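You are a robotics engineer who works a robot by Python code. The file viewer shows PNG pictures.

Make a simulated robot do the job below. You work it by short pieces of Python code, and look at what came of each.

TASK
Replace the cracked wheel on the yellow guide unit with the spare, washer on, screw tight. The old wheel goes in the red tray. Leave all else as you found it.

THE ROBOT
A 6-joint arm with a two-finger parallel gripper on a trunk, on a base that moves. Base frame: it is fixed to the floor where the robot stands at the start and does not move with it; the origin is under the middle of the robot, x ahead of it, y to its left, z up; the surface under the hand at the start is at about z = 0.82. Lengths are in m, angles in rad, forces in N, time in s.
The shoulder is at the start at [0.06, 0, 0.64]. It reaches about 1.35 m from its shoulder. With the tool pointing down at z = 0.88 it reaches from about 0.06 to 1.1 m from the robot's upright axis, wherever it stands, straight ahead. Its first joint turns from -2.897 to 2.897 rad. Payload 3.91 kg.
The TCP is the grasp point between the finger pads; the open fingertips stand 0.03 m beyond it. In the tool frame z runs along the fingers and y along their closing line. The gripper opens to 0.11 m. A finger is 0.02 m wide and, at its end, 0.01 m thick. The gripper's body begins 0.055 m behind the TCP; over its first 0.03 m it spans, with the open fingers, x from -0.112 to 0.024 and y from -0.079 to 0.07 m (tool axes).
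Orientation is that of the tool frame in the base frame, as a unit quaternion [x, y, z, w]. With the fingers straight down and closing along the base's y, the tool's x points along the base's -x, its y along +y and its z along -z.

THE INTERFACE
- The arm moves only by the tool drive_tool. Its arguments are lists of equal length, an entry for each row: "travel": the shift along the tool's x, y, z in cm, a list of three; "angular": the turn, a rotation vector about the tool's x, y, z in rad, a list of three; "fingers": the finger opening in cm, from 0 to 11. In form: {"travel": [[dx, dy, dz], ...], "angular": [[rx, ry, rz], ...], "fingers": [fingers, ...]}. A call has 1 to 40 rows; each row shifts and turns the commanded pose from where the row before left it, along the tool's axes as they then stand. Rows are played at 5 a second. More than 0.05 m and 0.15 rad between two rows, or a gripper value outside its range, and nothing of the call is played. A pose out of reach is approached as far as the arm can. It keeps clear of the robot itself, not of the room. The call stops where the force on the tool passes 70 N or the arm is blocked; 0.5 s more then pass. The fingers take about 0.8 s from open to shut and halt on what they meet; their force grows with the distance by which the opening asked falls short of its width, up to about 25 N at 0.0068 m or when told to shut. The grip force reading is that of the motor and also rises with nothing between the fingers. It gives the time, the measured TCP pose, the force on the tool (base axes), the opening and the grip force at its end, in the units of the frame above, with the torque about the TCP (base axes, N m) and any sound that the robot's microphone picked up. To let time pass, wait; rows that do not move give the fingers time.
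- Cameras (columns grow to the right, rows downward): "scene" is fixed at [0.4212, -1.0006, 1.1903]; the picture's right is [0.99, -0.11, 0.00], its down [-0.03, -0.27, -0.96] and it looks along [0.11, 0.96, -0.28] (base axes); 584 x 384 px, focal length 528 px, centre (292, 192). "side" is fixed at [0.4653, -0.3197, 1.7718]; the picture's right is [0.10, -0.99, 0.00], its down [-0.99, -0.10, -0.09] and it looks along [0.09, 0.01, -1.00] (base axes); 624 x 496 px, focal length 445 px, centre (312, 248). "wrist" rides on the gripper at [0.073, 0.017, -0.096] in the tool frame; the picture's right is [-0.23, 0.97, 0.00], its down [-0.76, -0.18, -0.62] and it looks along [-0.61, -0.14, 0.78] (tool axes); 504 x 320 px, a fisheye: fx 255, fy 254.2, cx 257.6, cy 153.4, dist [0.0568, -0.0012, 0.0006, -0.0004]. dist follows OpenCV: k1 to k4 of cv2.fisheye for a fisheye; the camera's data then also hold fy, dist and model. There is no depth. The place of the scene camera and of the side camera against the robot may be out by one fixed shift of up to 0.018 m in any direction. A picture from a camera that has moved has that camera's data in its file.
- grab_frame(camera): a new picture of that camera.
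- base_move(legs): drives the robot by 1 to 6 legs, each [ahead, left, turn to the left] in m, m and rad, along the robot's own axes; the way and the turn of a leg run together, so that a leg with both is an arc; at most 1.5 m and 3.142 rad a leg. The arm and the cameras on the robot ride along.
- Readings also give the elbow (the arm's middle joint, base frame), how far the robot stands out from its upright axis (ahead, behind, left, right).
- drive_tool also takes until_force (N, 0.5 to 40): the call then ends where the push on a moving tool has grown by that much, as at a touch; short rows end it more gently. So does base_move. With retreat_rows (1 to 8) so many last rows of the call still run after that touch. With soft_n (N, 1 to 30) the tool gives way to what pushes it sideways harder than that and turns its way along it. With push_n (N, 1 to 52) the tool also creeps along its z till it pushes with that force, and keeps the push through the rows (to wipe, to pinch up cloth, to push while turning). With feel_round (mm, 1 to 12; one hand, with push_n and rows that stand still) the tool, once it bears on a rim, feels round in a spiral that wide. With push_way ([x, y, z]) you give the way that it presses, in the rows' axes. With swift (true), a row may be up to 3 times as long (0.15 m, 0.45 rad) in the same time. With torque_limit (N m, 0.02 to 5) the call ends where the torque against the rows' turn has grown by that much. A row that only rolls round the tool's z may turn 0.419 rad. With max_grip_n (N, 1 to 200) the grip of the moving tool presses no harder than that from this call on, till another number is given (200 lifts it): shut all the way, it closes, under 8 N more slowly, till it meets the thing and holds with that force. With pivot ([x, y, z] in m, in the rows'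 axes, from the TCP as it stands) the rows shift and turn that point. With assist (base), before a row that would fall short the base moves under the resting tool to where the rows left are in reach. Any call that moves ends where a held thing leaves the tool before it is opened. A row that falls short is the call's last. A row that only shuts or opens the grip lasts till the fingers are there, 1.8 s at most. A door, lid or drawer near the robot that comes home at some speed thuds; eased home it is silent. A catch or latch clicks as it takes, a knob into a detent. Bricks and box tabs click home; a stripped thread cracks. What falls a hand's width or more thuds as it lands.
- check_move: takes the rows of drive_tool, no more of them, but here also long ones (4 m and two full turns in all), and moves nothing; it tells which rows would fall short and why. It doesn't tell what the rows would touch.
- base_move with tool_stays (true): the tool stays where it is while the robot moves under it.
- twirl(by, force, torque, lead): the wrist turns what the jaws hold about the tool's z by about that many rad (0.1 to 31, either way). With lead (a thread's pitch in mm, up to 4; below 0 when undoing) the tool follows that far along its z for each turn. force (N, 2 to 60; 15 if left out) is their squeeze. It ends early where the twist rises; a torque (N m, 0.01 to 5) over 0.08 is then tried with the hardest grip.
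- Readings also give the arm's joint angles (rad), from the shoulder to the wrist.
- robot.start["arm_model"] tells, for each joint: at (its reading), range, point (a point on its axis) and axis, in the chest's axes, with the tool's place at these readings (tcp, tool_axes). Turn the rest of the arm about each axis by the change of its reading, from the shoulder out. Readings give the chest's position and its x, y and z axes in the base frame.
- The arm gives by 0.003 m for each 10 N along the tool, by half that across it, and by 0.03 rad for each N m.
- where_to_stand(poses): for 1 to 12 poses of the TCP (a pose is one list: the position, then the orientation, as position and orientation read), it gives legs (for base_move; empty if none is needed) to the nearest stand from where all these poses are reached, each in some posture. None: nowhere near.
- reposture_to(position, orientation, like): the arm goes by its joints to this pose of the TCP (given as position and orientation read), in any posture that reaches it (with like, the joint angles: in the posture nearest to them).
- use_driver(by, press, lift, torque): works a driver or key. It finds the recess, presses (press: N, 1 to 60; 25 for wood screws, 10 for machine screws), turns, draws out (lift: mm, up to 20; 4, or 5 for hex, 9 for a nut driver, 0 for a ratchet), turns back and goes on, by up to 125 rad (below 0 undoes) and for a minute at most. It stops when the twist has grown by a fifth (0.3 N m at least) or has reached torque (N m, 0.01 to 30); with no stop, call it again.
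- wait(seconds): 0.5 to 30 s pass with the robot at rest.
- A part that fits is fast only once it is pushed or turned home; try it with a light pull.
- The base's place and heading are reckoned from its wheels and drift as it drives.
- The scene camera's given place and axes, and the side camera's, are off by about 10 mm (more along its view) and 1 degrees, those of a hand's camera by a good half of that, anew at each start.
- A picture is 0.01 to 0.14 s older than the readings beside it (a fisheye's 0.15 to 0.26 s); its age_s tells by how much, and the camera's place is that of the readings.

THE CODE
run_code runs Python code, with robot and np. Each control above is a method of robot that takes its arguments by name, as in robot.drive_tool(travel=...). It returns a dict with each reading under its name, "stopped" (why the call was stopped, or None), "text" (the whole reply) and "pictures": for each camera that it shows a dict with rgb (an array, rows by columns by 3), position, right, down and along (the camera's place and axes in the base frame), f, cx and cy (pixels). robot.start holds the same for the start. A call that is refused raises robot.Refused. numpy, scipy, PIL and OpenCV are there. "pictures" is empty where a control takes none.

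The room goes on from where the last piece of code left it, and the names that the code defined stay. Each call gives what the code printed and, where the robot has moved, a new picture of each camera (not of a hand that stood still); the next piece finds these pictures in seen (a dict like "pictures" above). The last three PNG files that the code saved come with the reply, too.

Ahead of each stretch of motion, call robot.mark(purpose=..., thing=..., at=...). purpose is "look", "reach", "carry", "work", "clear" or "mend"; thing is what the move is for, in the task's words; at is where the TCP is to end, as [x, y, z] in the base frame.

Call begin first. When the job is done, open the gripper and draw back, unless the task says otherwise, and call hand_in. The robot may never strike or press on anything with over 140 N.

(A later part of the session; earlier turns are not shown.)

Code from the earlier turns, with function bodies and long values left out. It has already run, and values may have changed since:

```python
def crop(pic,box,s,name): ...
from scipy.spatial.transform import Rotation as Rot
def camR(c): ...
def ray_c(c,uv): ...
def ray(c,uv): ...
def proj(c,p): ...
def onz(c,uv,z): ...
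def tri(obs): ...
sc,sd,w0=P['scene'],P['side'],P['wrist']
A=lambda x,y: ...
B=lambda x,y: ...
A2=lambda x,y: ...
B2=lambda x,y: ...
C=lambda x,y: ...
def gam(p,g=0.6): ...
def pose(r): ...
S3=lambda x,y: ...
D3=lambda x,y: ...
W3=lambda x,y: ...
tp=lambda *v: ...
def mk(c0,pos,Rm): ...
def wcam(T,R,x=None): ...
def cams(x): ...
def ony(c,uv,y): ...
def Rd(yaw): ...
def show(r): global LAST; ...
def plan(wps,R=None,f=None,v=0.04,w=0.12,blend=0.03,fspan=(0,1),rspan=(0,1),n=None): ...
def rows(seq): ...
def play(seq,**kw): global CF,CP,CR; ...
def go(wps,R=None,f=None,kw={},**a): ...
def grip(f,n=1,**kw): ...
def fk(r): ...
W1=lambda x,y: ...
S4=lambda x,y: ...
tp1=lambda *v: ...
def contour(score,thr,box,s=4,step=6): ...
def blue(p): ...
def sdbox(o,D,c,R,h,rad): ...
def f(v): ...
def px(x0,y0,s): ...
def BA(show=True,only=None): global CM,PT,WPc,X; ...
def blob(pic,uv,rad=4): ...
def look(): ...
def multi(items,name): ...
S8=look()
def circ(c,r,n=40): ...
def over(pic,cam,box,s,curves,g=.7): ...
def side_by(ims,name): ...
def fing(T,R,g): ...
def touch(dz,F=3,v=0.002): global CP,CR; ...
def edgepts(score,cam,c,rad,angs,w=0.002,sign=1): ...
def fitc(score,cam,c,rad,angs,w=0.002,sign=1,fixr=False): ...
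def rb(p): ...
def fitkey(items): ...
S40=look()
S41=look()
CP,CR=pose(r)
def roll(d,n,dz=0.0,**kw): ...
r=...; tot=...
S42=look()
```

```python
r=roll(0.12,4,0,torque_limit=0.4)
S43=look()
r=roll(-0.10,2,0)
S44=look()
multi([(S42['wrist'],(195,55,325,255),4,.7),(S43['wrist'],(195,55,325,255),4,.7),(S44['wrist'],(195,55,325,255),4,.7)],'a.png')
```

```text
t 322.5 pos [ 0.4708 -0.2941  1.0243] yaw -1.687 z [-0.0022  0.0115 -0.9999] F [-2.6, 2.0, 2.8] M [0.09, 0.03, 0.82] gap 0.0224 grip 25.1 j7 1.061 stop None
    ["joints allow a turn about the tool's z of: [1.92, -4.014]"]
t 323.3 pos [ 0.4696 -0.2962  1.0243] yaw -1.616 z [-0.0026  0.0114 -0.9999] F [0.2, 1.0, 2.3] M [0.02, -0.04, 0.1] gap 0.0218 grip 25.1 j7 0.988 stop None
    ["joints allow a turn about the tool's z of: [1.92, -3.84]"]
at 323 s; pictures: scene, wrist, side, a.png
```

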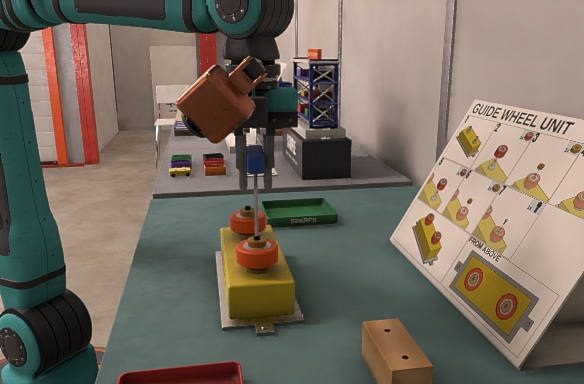

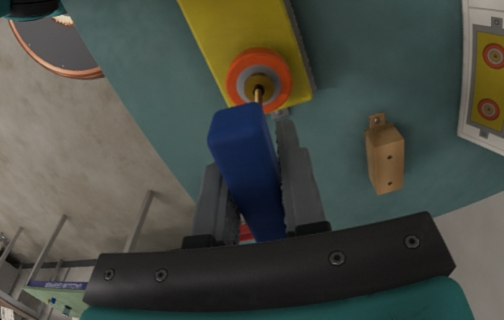

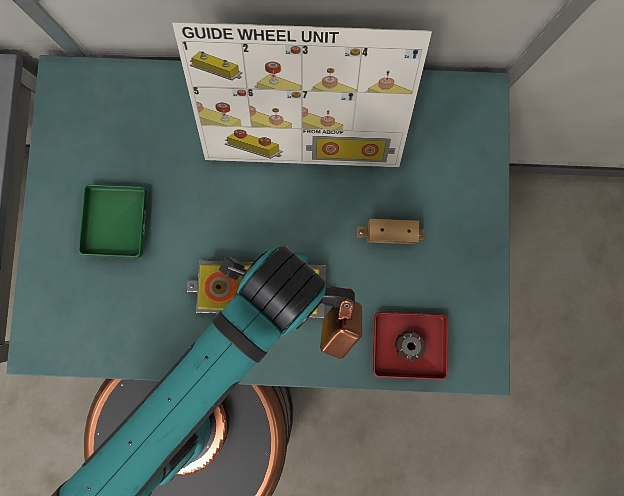

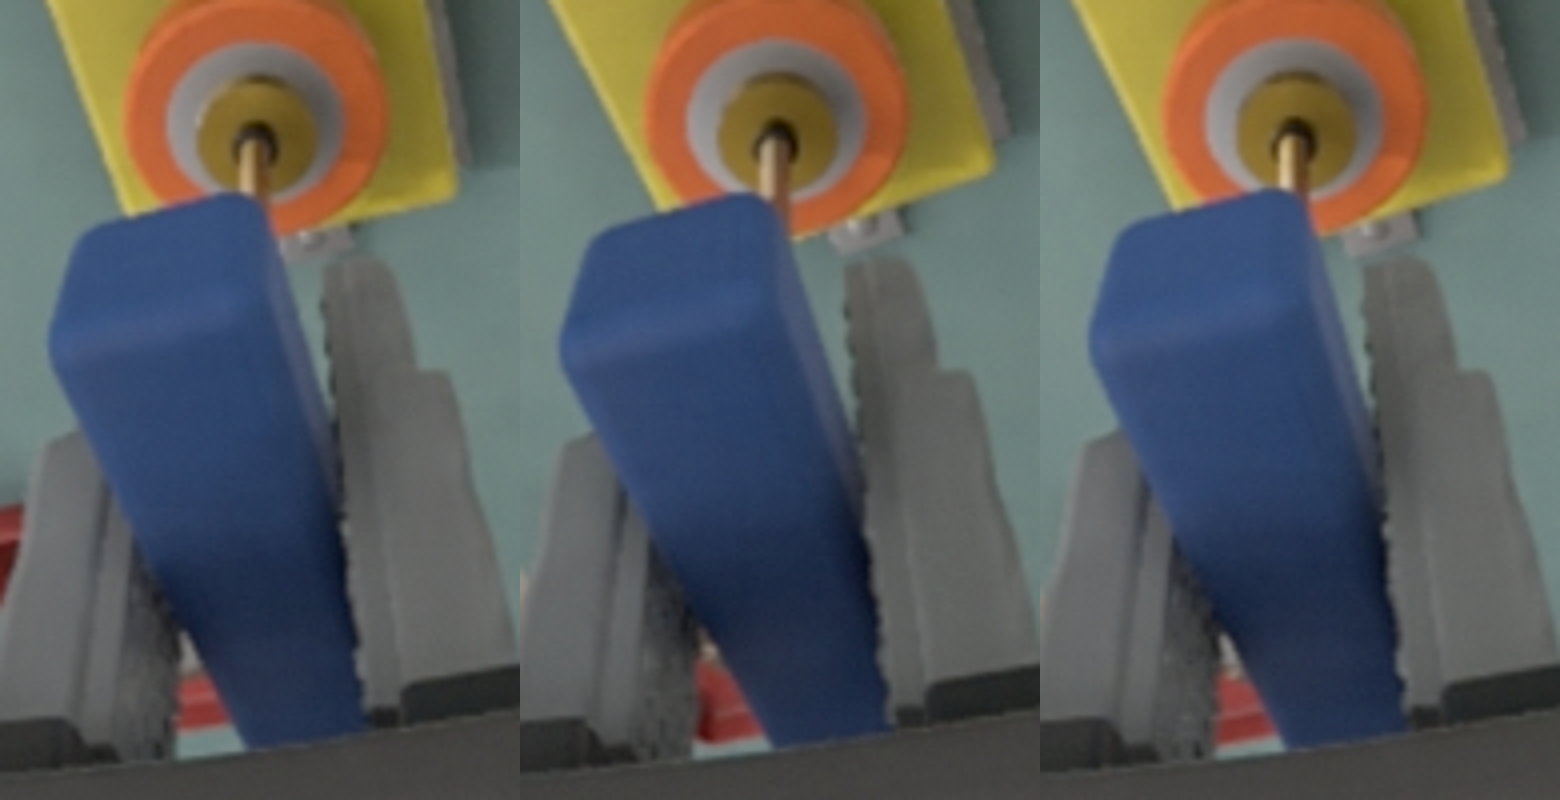

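```python
robot.mark(purpose='carry',thing='hex key back to its block',at=[0.608,-0.462,0.925])
print(CP,CR[:,2])
r=go([CP+[0,0,0.03],[0.6085,-0.4615,1.02],[0.6085,-0.4615,0.975]],Rd(0.054),blend=0.025,v=0.03,rspan=(0.07,0.88),w=0.115)
S45=look(); T45,R45=pose(r)
multi([(S45['scene'],(365,295,410,345),14,.7),(S45['wrist'],(230,60,285,115),13,.7)],'a.png')
```

```text
[ 0.4698 -0.2935  1.0242] [-0.0104  0.0128 -0.9999]
t 327.7 pos [ 0.6088 -0.4636  0.9744] yaw 0.052 z [ 0.0022 -0.0079 -1.    ] F [0.3, -0.1, -0.4] M [-0.02, -0.02, 0.02] gap 0.0212 grip 24.9 j7 -0.754 stop None
    ["joints allow a turn about the tool's z of: [3.665, -2.269]"]
at 328 s; pictures: scene, wrist, side, a.png
```

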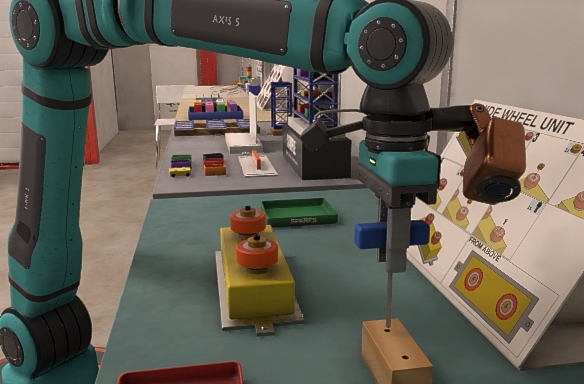

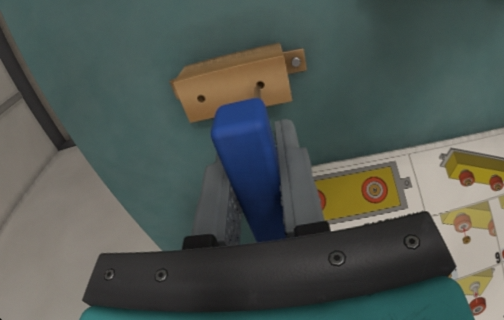

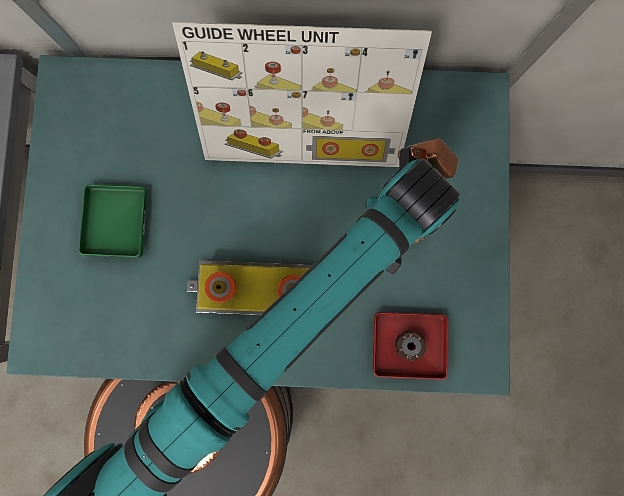

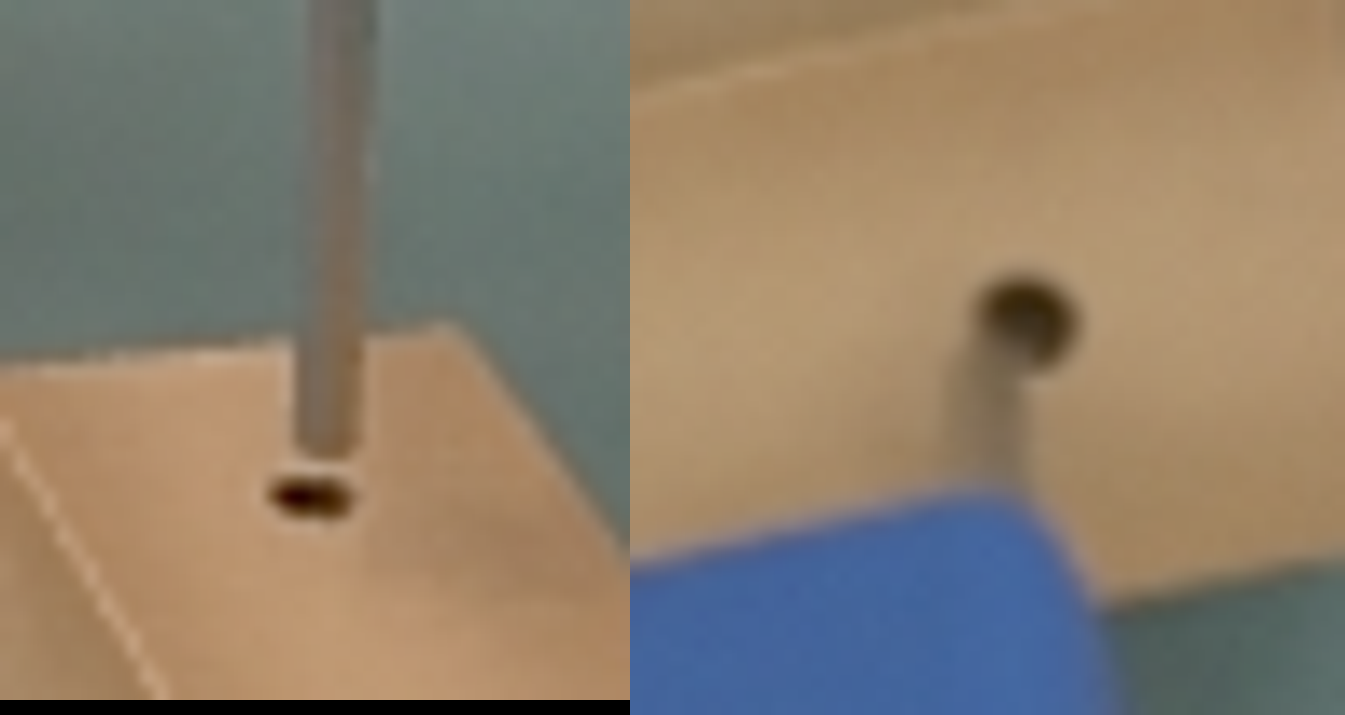

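```python
a=px(365,295,14); b=px(230,60,13); cw=wcam(T45,R45)
tip=tri([(CM['sc'],a(326,447)),(cw,b(361,373))]); h=tri([(CM['sc'],a(311,497)),(cw,b(396,322))])
print(tip,h,h[0]-tip[0],R45.T@(tip[0]-T45))
# shaft line in the scene picture
def shaftx(pic,row,x0,x1):
    A_=pic['rgb'].astype(float)[row-2:row+3].mean(0); s=(A_[:,0]-A_[:,1])[x0:x1]; s=np.clip(s-np.median(np.r_[s[:3],s[-3:]])-3,0,None); return x0+(s*np.arange(len(s))).sum()/s.sum()
for nm,pic,y in(('now',S45['scene'],-.465),('first',S8['scene'],-.4635)):
    q=[ony(CM['sc'],(shaftx(pic,row,378,402),row),y) for row in(280,290,300,310,315)]
    q=np.array(q); print(nm,np.polyfit(q[:,2],q[:,0],1))
multi([(S8['scene'],(345,205,445,340),6,.7),(S45['scene'],(345,205,445,340),6,.7)],'a.png')
```

```text
(array([ 0.609 , -0.4649,  0.8707]), [array([ 0.1, -0.1]), array([-0. , -0.2])]) (array([ 0.6085, -0.4625,  0.8648]), [array([-0.,  0.]), array([0., 0.])]) [-0.0004  0.0024 -0.006 ] [ 0.0001 -0.0005  0.1037]
now [-0.0384  0.6432]
first [-0.0046  0.6138]
at 328 s; pictures: a.png
```

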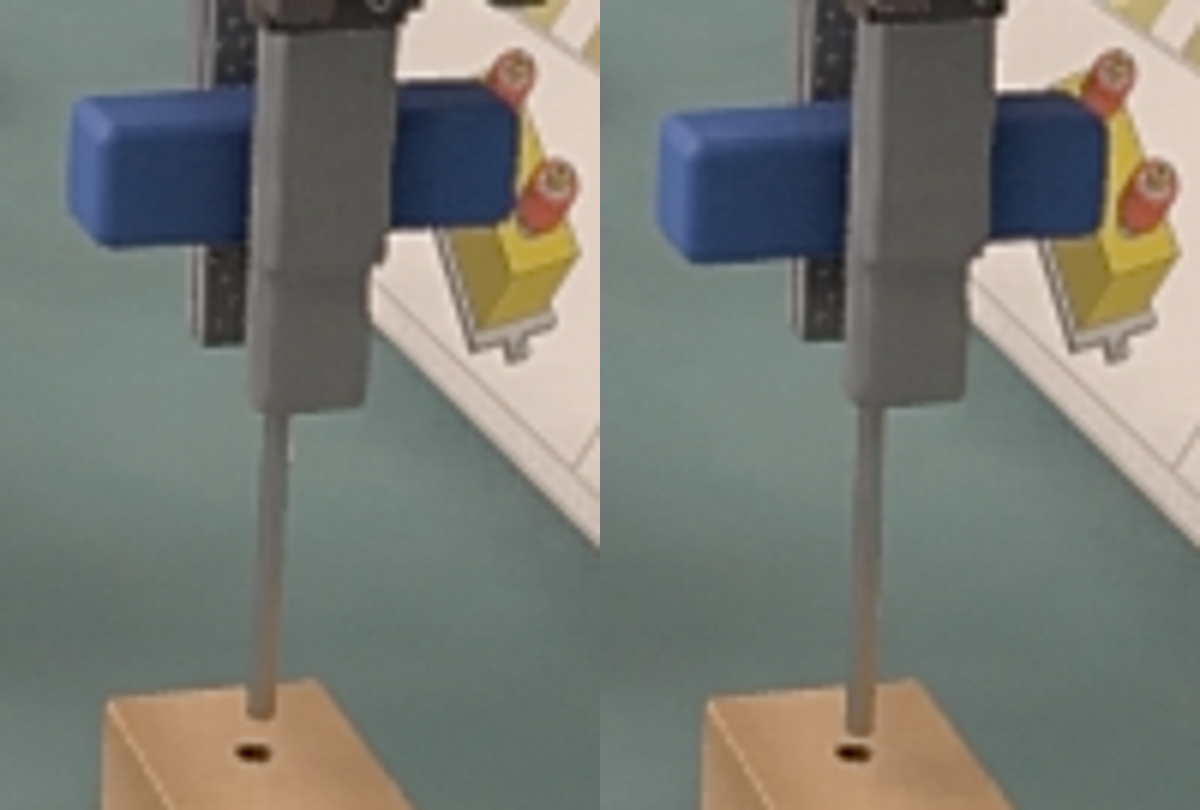

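```python
tt=np.array([0,-0.0005,0.1037]); tipc=CP+CR@tt
Rn=Rot.from_rotvec([0.008,0.022,0]).as_matrix()@CR
r=go([tipc+[-0.0004,0.0024,-0.0028]-Rn@tt],Rn,n=2)
S46=look(); T46,R46=pose(r)
multi([(S46['scene'],(365,295,410,345),14,.7),(S46['wrist'],(230,60,285,115),13,.7)],'a.png')
```

```text
t 328.5 pos [ 0.6074 -0.4623  0.9731] yaw 0.052 z [-0.0141  0.0056 -0.9999] F [-0.2, 0.7, -0.4] M [0.01, 0.02, -0.02] gap 0.0212 grip 24.7 j7 -0.75 stop None
    ["joints allow a turn about the tool's z of: [3.665, -2.269]"]
at 328 s; pictures: scene, wrist, side, a.png
```

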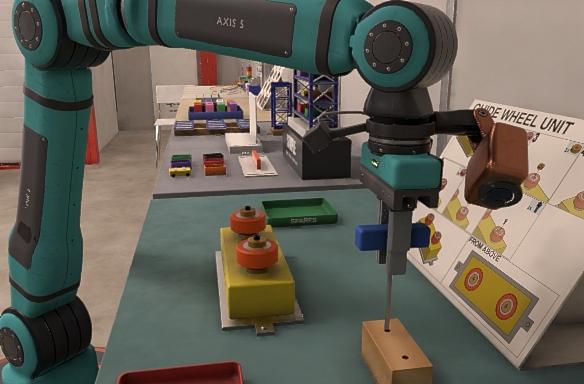

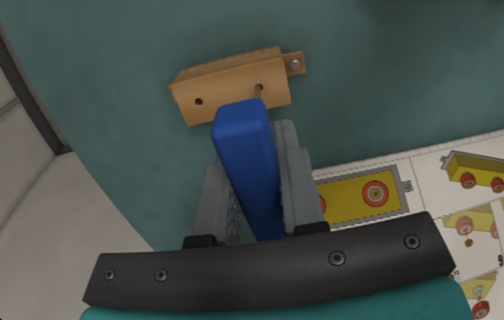

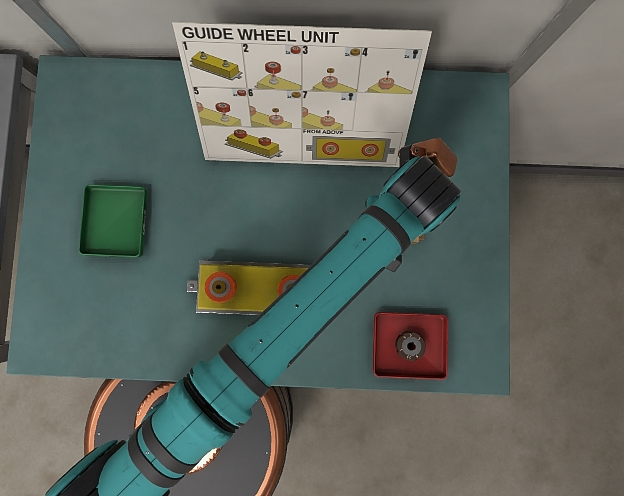

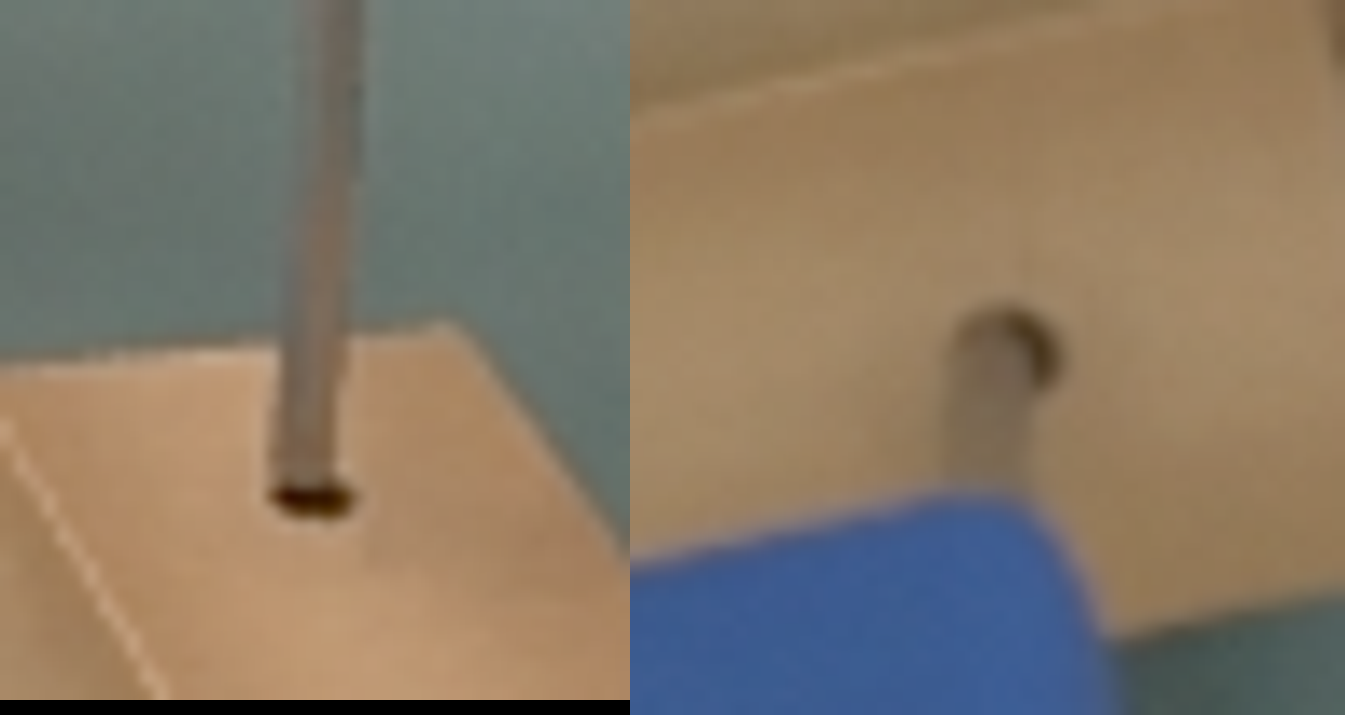

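```python
cw=wcam(T46,R46)
tip=tri([(CM['sc'],a(303,474)),(cw,b(361,370))]); h=tri([(CM['sc'],a(311,497)),(cw,b(377,352))]); d=h[0]-tip[0]; print(d)
p=CP+[d[0]*.9,d[1]*.9,-0.0005]; Rk=CR.copy()
seq=[(p,CR,0.0)]+[(p+[0,0,-z],CR,0.0) for z in [.001,.003,.006,.010,.015,.020,.025,.030,.035,.039,.042,.044,.045]]
r=play(seq,until_force=5)
if r['stopped']: CP=np.array([p[0],p[1],CP[2]]); CR=Rk
```

```text
[ 0.0006  0.001  -0.0029]
t 330.0 pos [ 0.6106 -0.4604  0.9698] yaw 0.050 z [-0.0142  0.0076 -0.9999] F [-0.6, -0.4, -0.9] M [0.0, -0.02, -0.02] gap 0.0212 grip 24.9 j7 -0.747 stop stopped in row 5: the force on the tool changed by as much as was asked; the commanded pose now lies on the row's line, as far along as the tool got
    ["joints allow a turn about the tool's z of: [3.665, -2.269]", "stopped in row 5: the force on the tool changed by as much as was asked; the commanded pose now lies on the row's line, as far along as the tool got"]
at 330 s; pictures: scene, wrist, side
```

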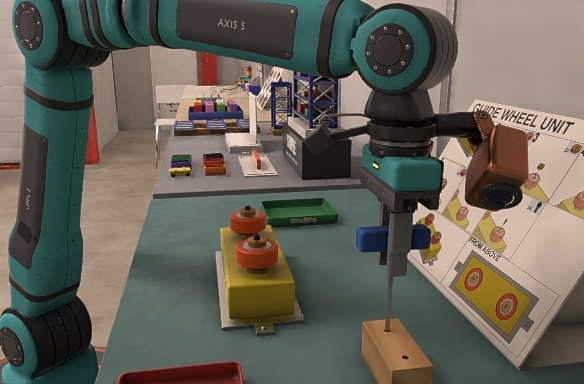

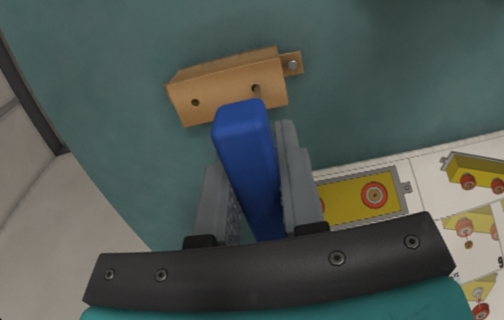

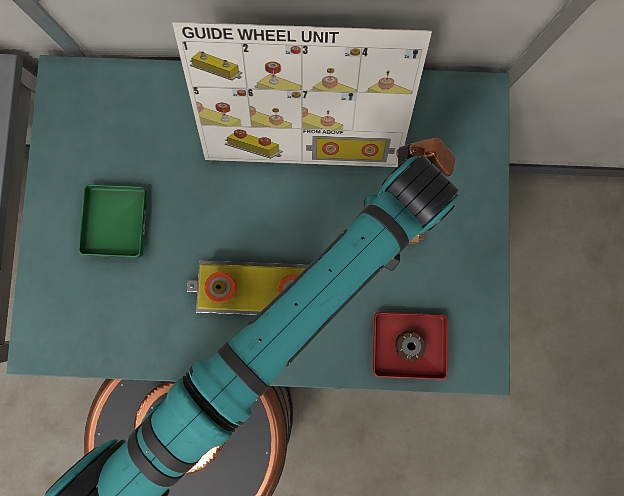

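```python
S47=dict(seen); T47,R47=pose(r)
multi([(S47['scene'],(365,295,410,345),14,.7),(S47['wrist'],(230,60,285,115),13,.7)],'a.png')
```

```text
at 330 s; pictures: a.png
```

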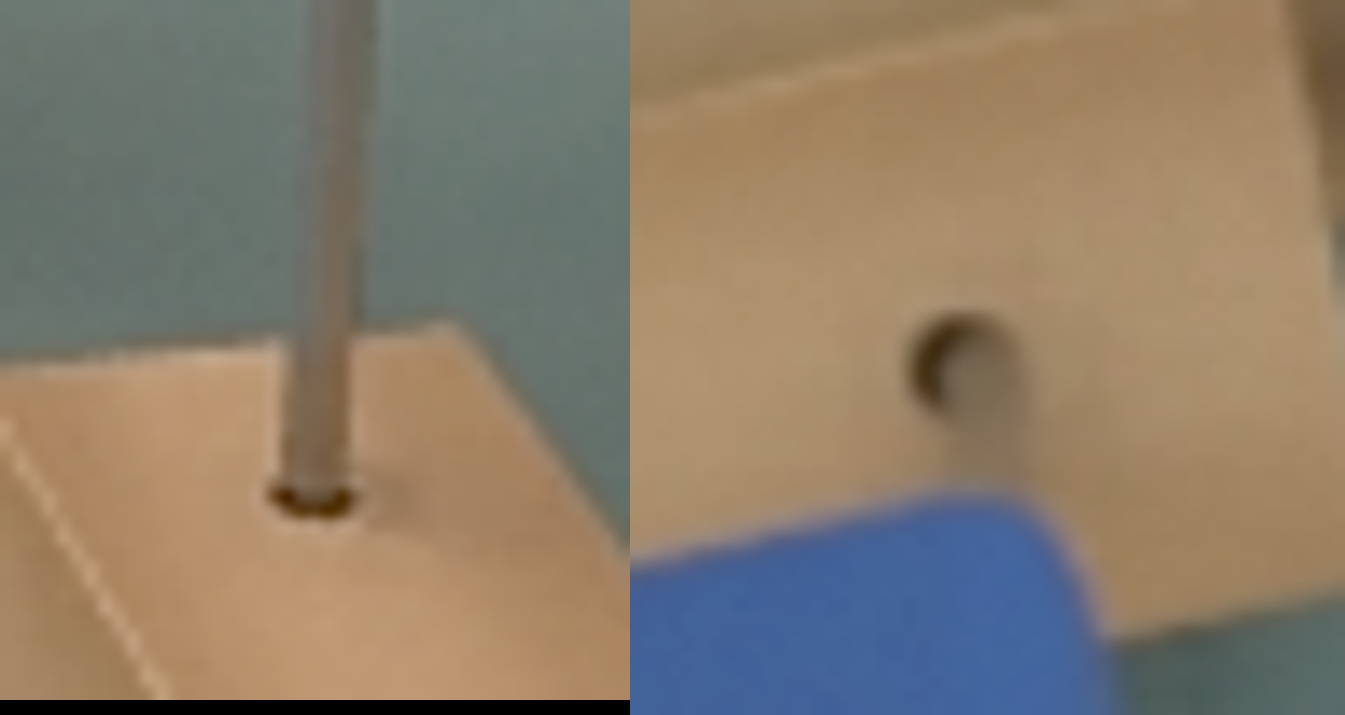

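```python
r=go([CP+[-0.0001,-0.0012,0.0002]],n=1)
S48=look(); T48,R48=pose(r)
multi([(S48['scene'],(365,295,410,345),14,.7),(S48['wrist'],(230,60,285,115),13,.7)],'a.png')
```

```text
t 330.7 pos [ 0.6098 -0.4636  0.9684] yaw 0.050 z [-0.0142  0.0076 -0.9999] F [0.8, -1.0, -1.1] M [-0.01, -0.04, -0.02] gap 0.0212 grip 25.1 j7 -0.749 stop None
    ["joints allow a turn about the tool's z of: [3.665, -2.269]"]
at 331 s; pictures: scene, wrist, side, a.png
```

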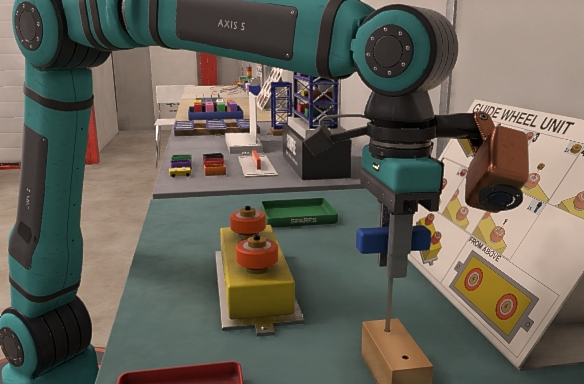

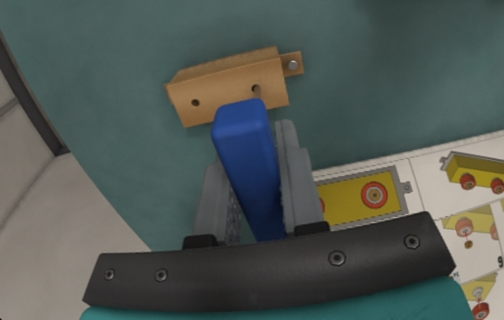

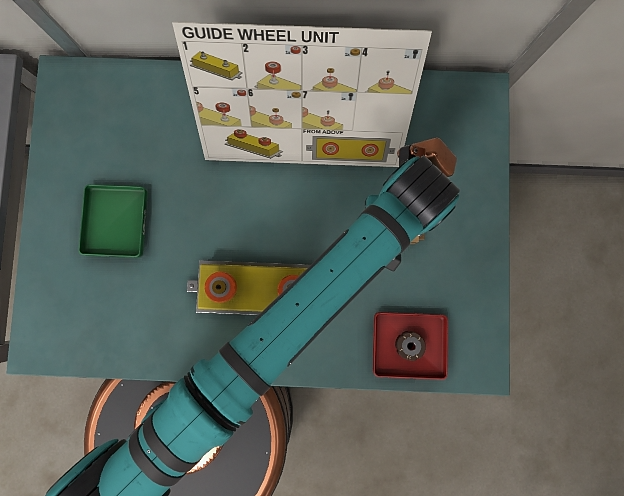

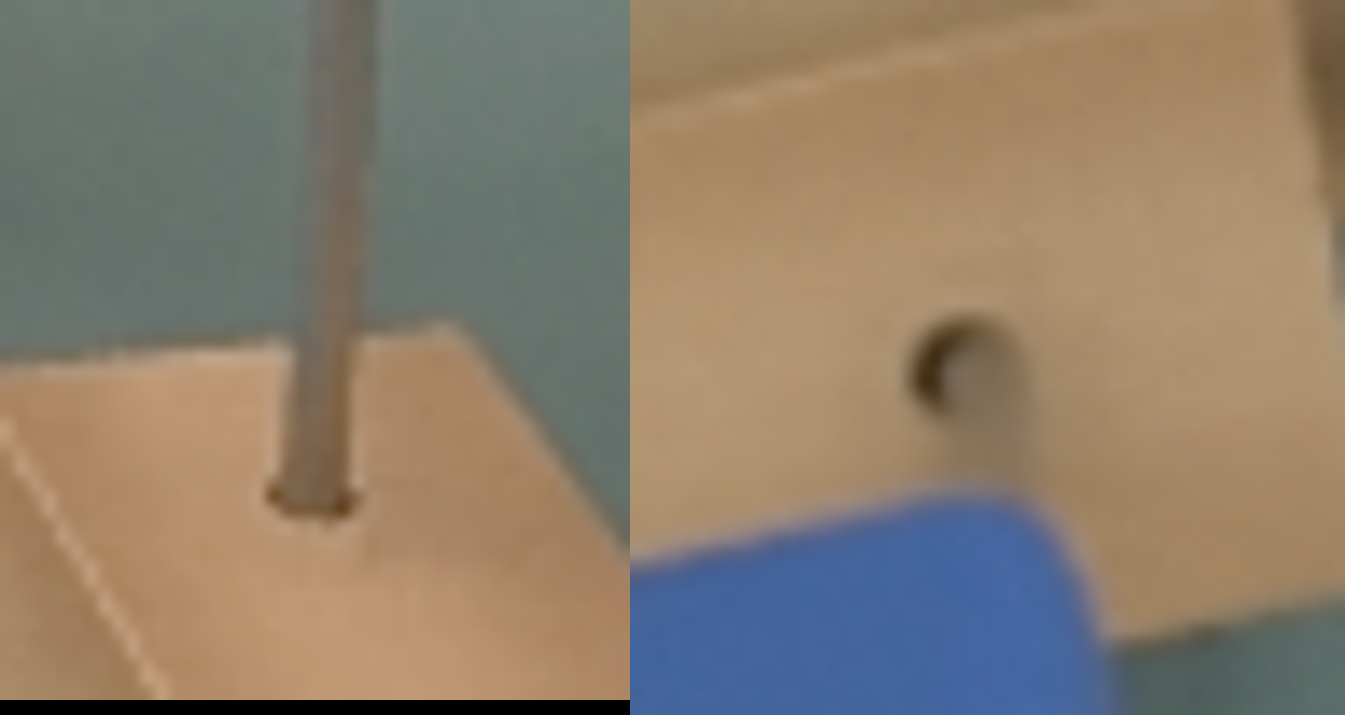

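```python
p=CP+[0,-0.0004,0]; Rk=CR.copy()
seq=[(p+[0,0,-z],CR,0.0) for z in [.001,.003,.006,.010,.015,.020,.025,.030,.035,.039,.041,.043]]
r=play(seq,until_force=5)
if r['stopped']: CP=np.array([p[0],p[1],CP[2]]); CR=Rk
```

```text
t 333.9 pos [ 0.6107 -0.4617  0.9307] yaw 0.050 z [-0.0142  0.0076 -0.9999] F [0.2, -0.7, -0.2] M [0.0, -0.02, 0.02] gap 0.0212 grip 24.9 j7 -0.747 stop stopped in row 12: the force on the tool changed by as much as was asked; the commanded pose now lies on the row's line, as far along as the tool got
    ["joints allow a turn about the tool's z of: [3.665, -2.269]", "stopped in row 12: the force on the tool changed by as much as was asked; the commanded pose now lies on the row's line, as far along as the tool got"]
at 334 s; pictures: scene, wrist, side
```

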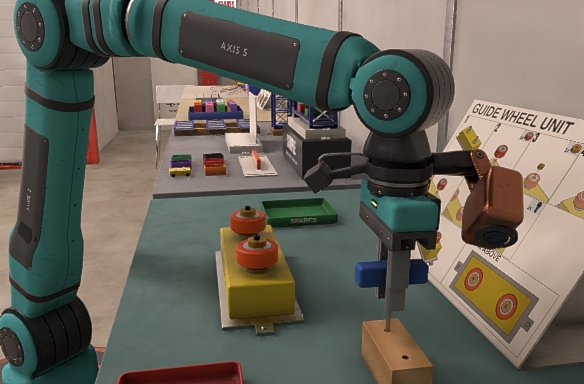

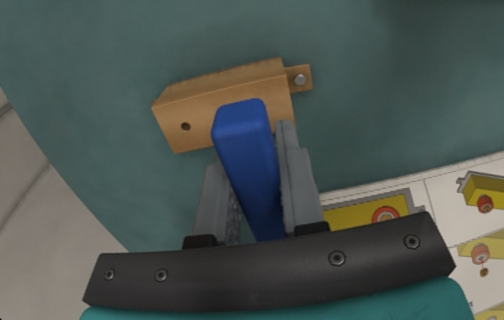

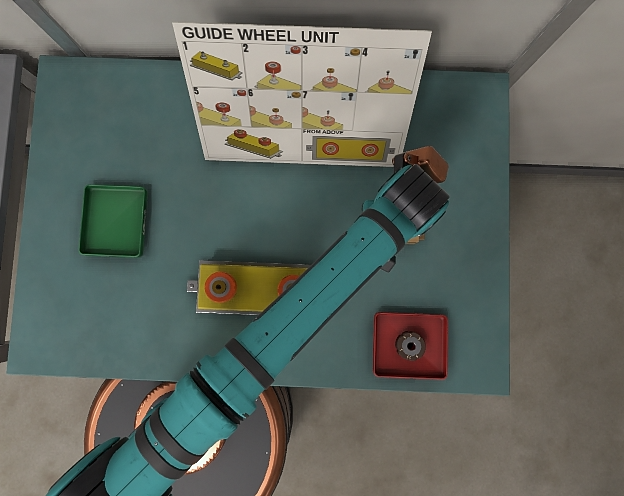

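```python
robot.mark(purpose='clear',thing='hex key',at=[0.52,-0.50,1.08])
r=grip(5.0)
r=go([[CP[0],CP[1],1.03],[0.52,-0.50,1.08]],Rd(0.05),f=11.0,fspan=(0.3,0.9),blend=0.04,v=0.035)
S49=look()
multi([(sc,(200,180,450,384),3.4,.8),(S49['scene'],(200,180,450,384),3.4,.8)],'a.png')
multi([(sc,(222,198,288,278),10,.7),(S49['scene'],(222,198,288,278),10,.7)],'b.png')
```

```text
t 334.5 pos [ 0.6108 -0.4615  0.9302] yaw 0.050 z [-0.0142  0.0076 -0.9999] F [-0.4, 0.4, 0.0] M [0.01, -0.01, -0.04] gap 0.05 grip 0.1 j7 -0.747 stop None
    ['mean force: [-0.24, -0.04, -0.24]', "joints allow a turn about the tool's z of: [3.665, -2.269]"]
t 336.6 pos [ 0.5196 -0.4999  1.0775] yaw 0.052 z [ 0.004   0.0001 -1.    ] F [-0.2, 0.0, -0.2] M [0.01, -0.02, 0.02] gap 0.11 grip 0.1 j7 -0.88 stop None
    ["joints allow a turn about the tool's z of: [3.84, -2.094]"]
at 337 s; pictures: scene, wrist, side, a.png, b.png
```

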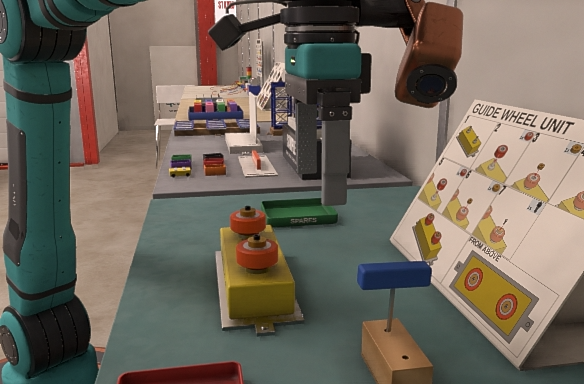

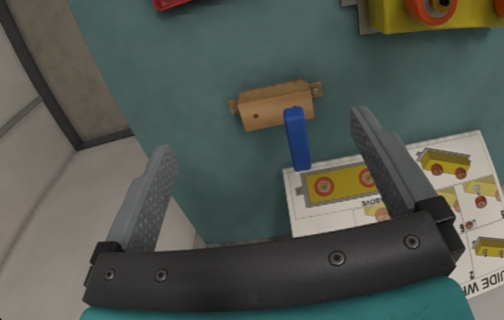

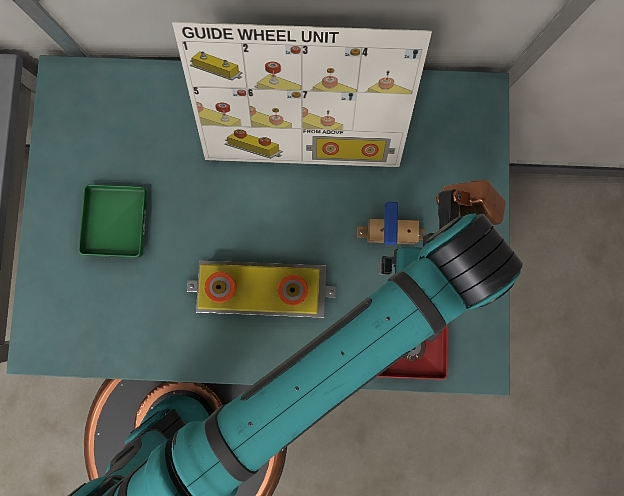

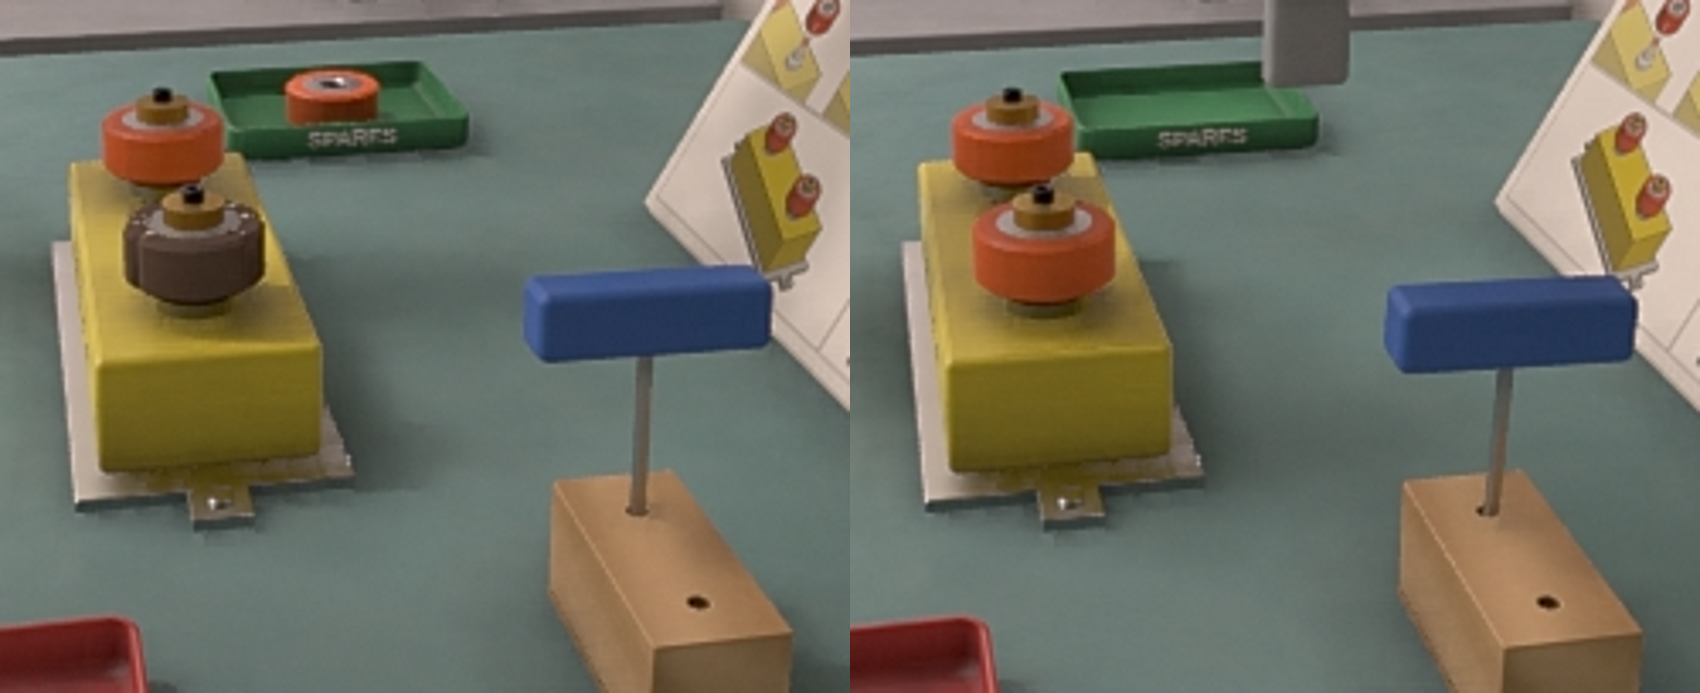

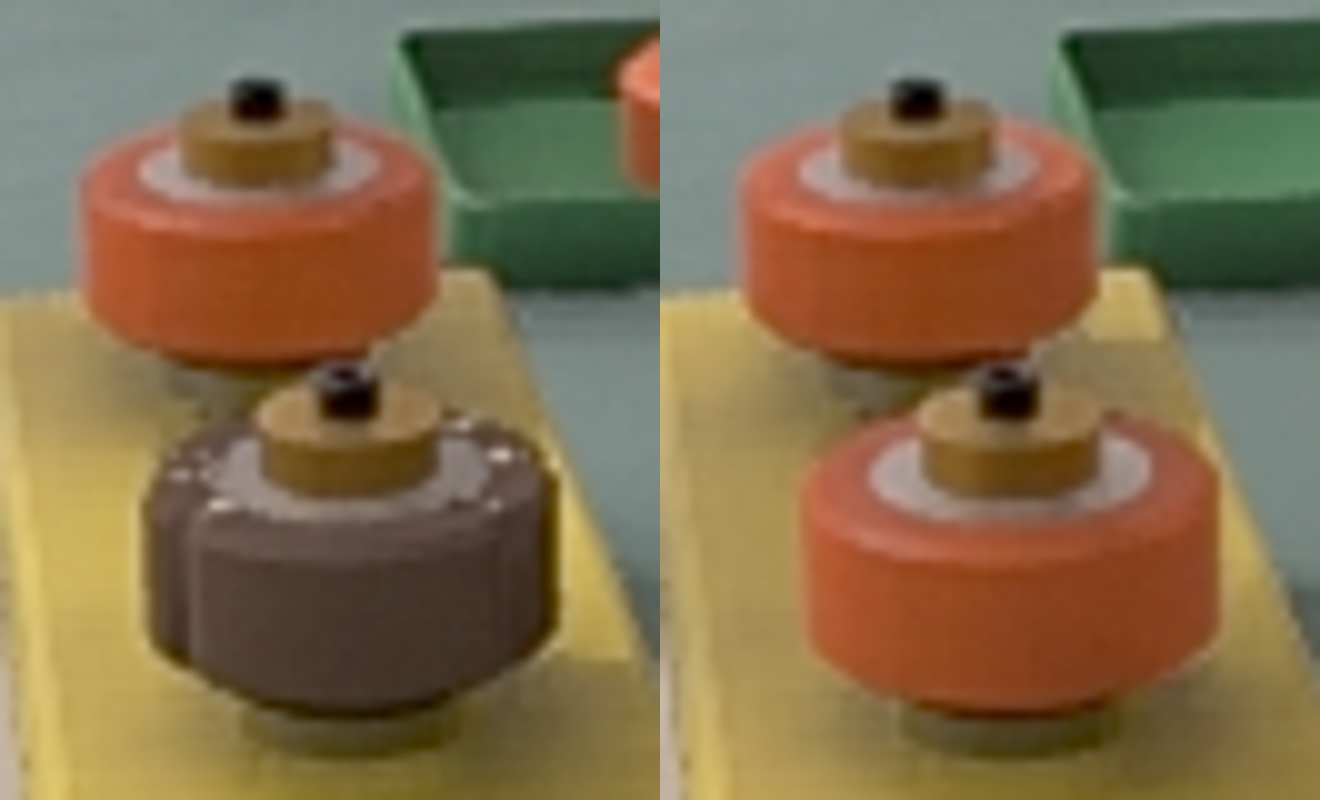

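Request:
hand_in()

```text
Handed in.
```

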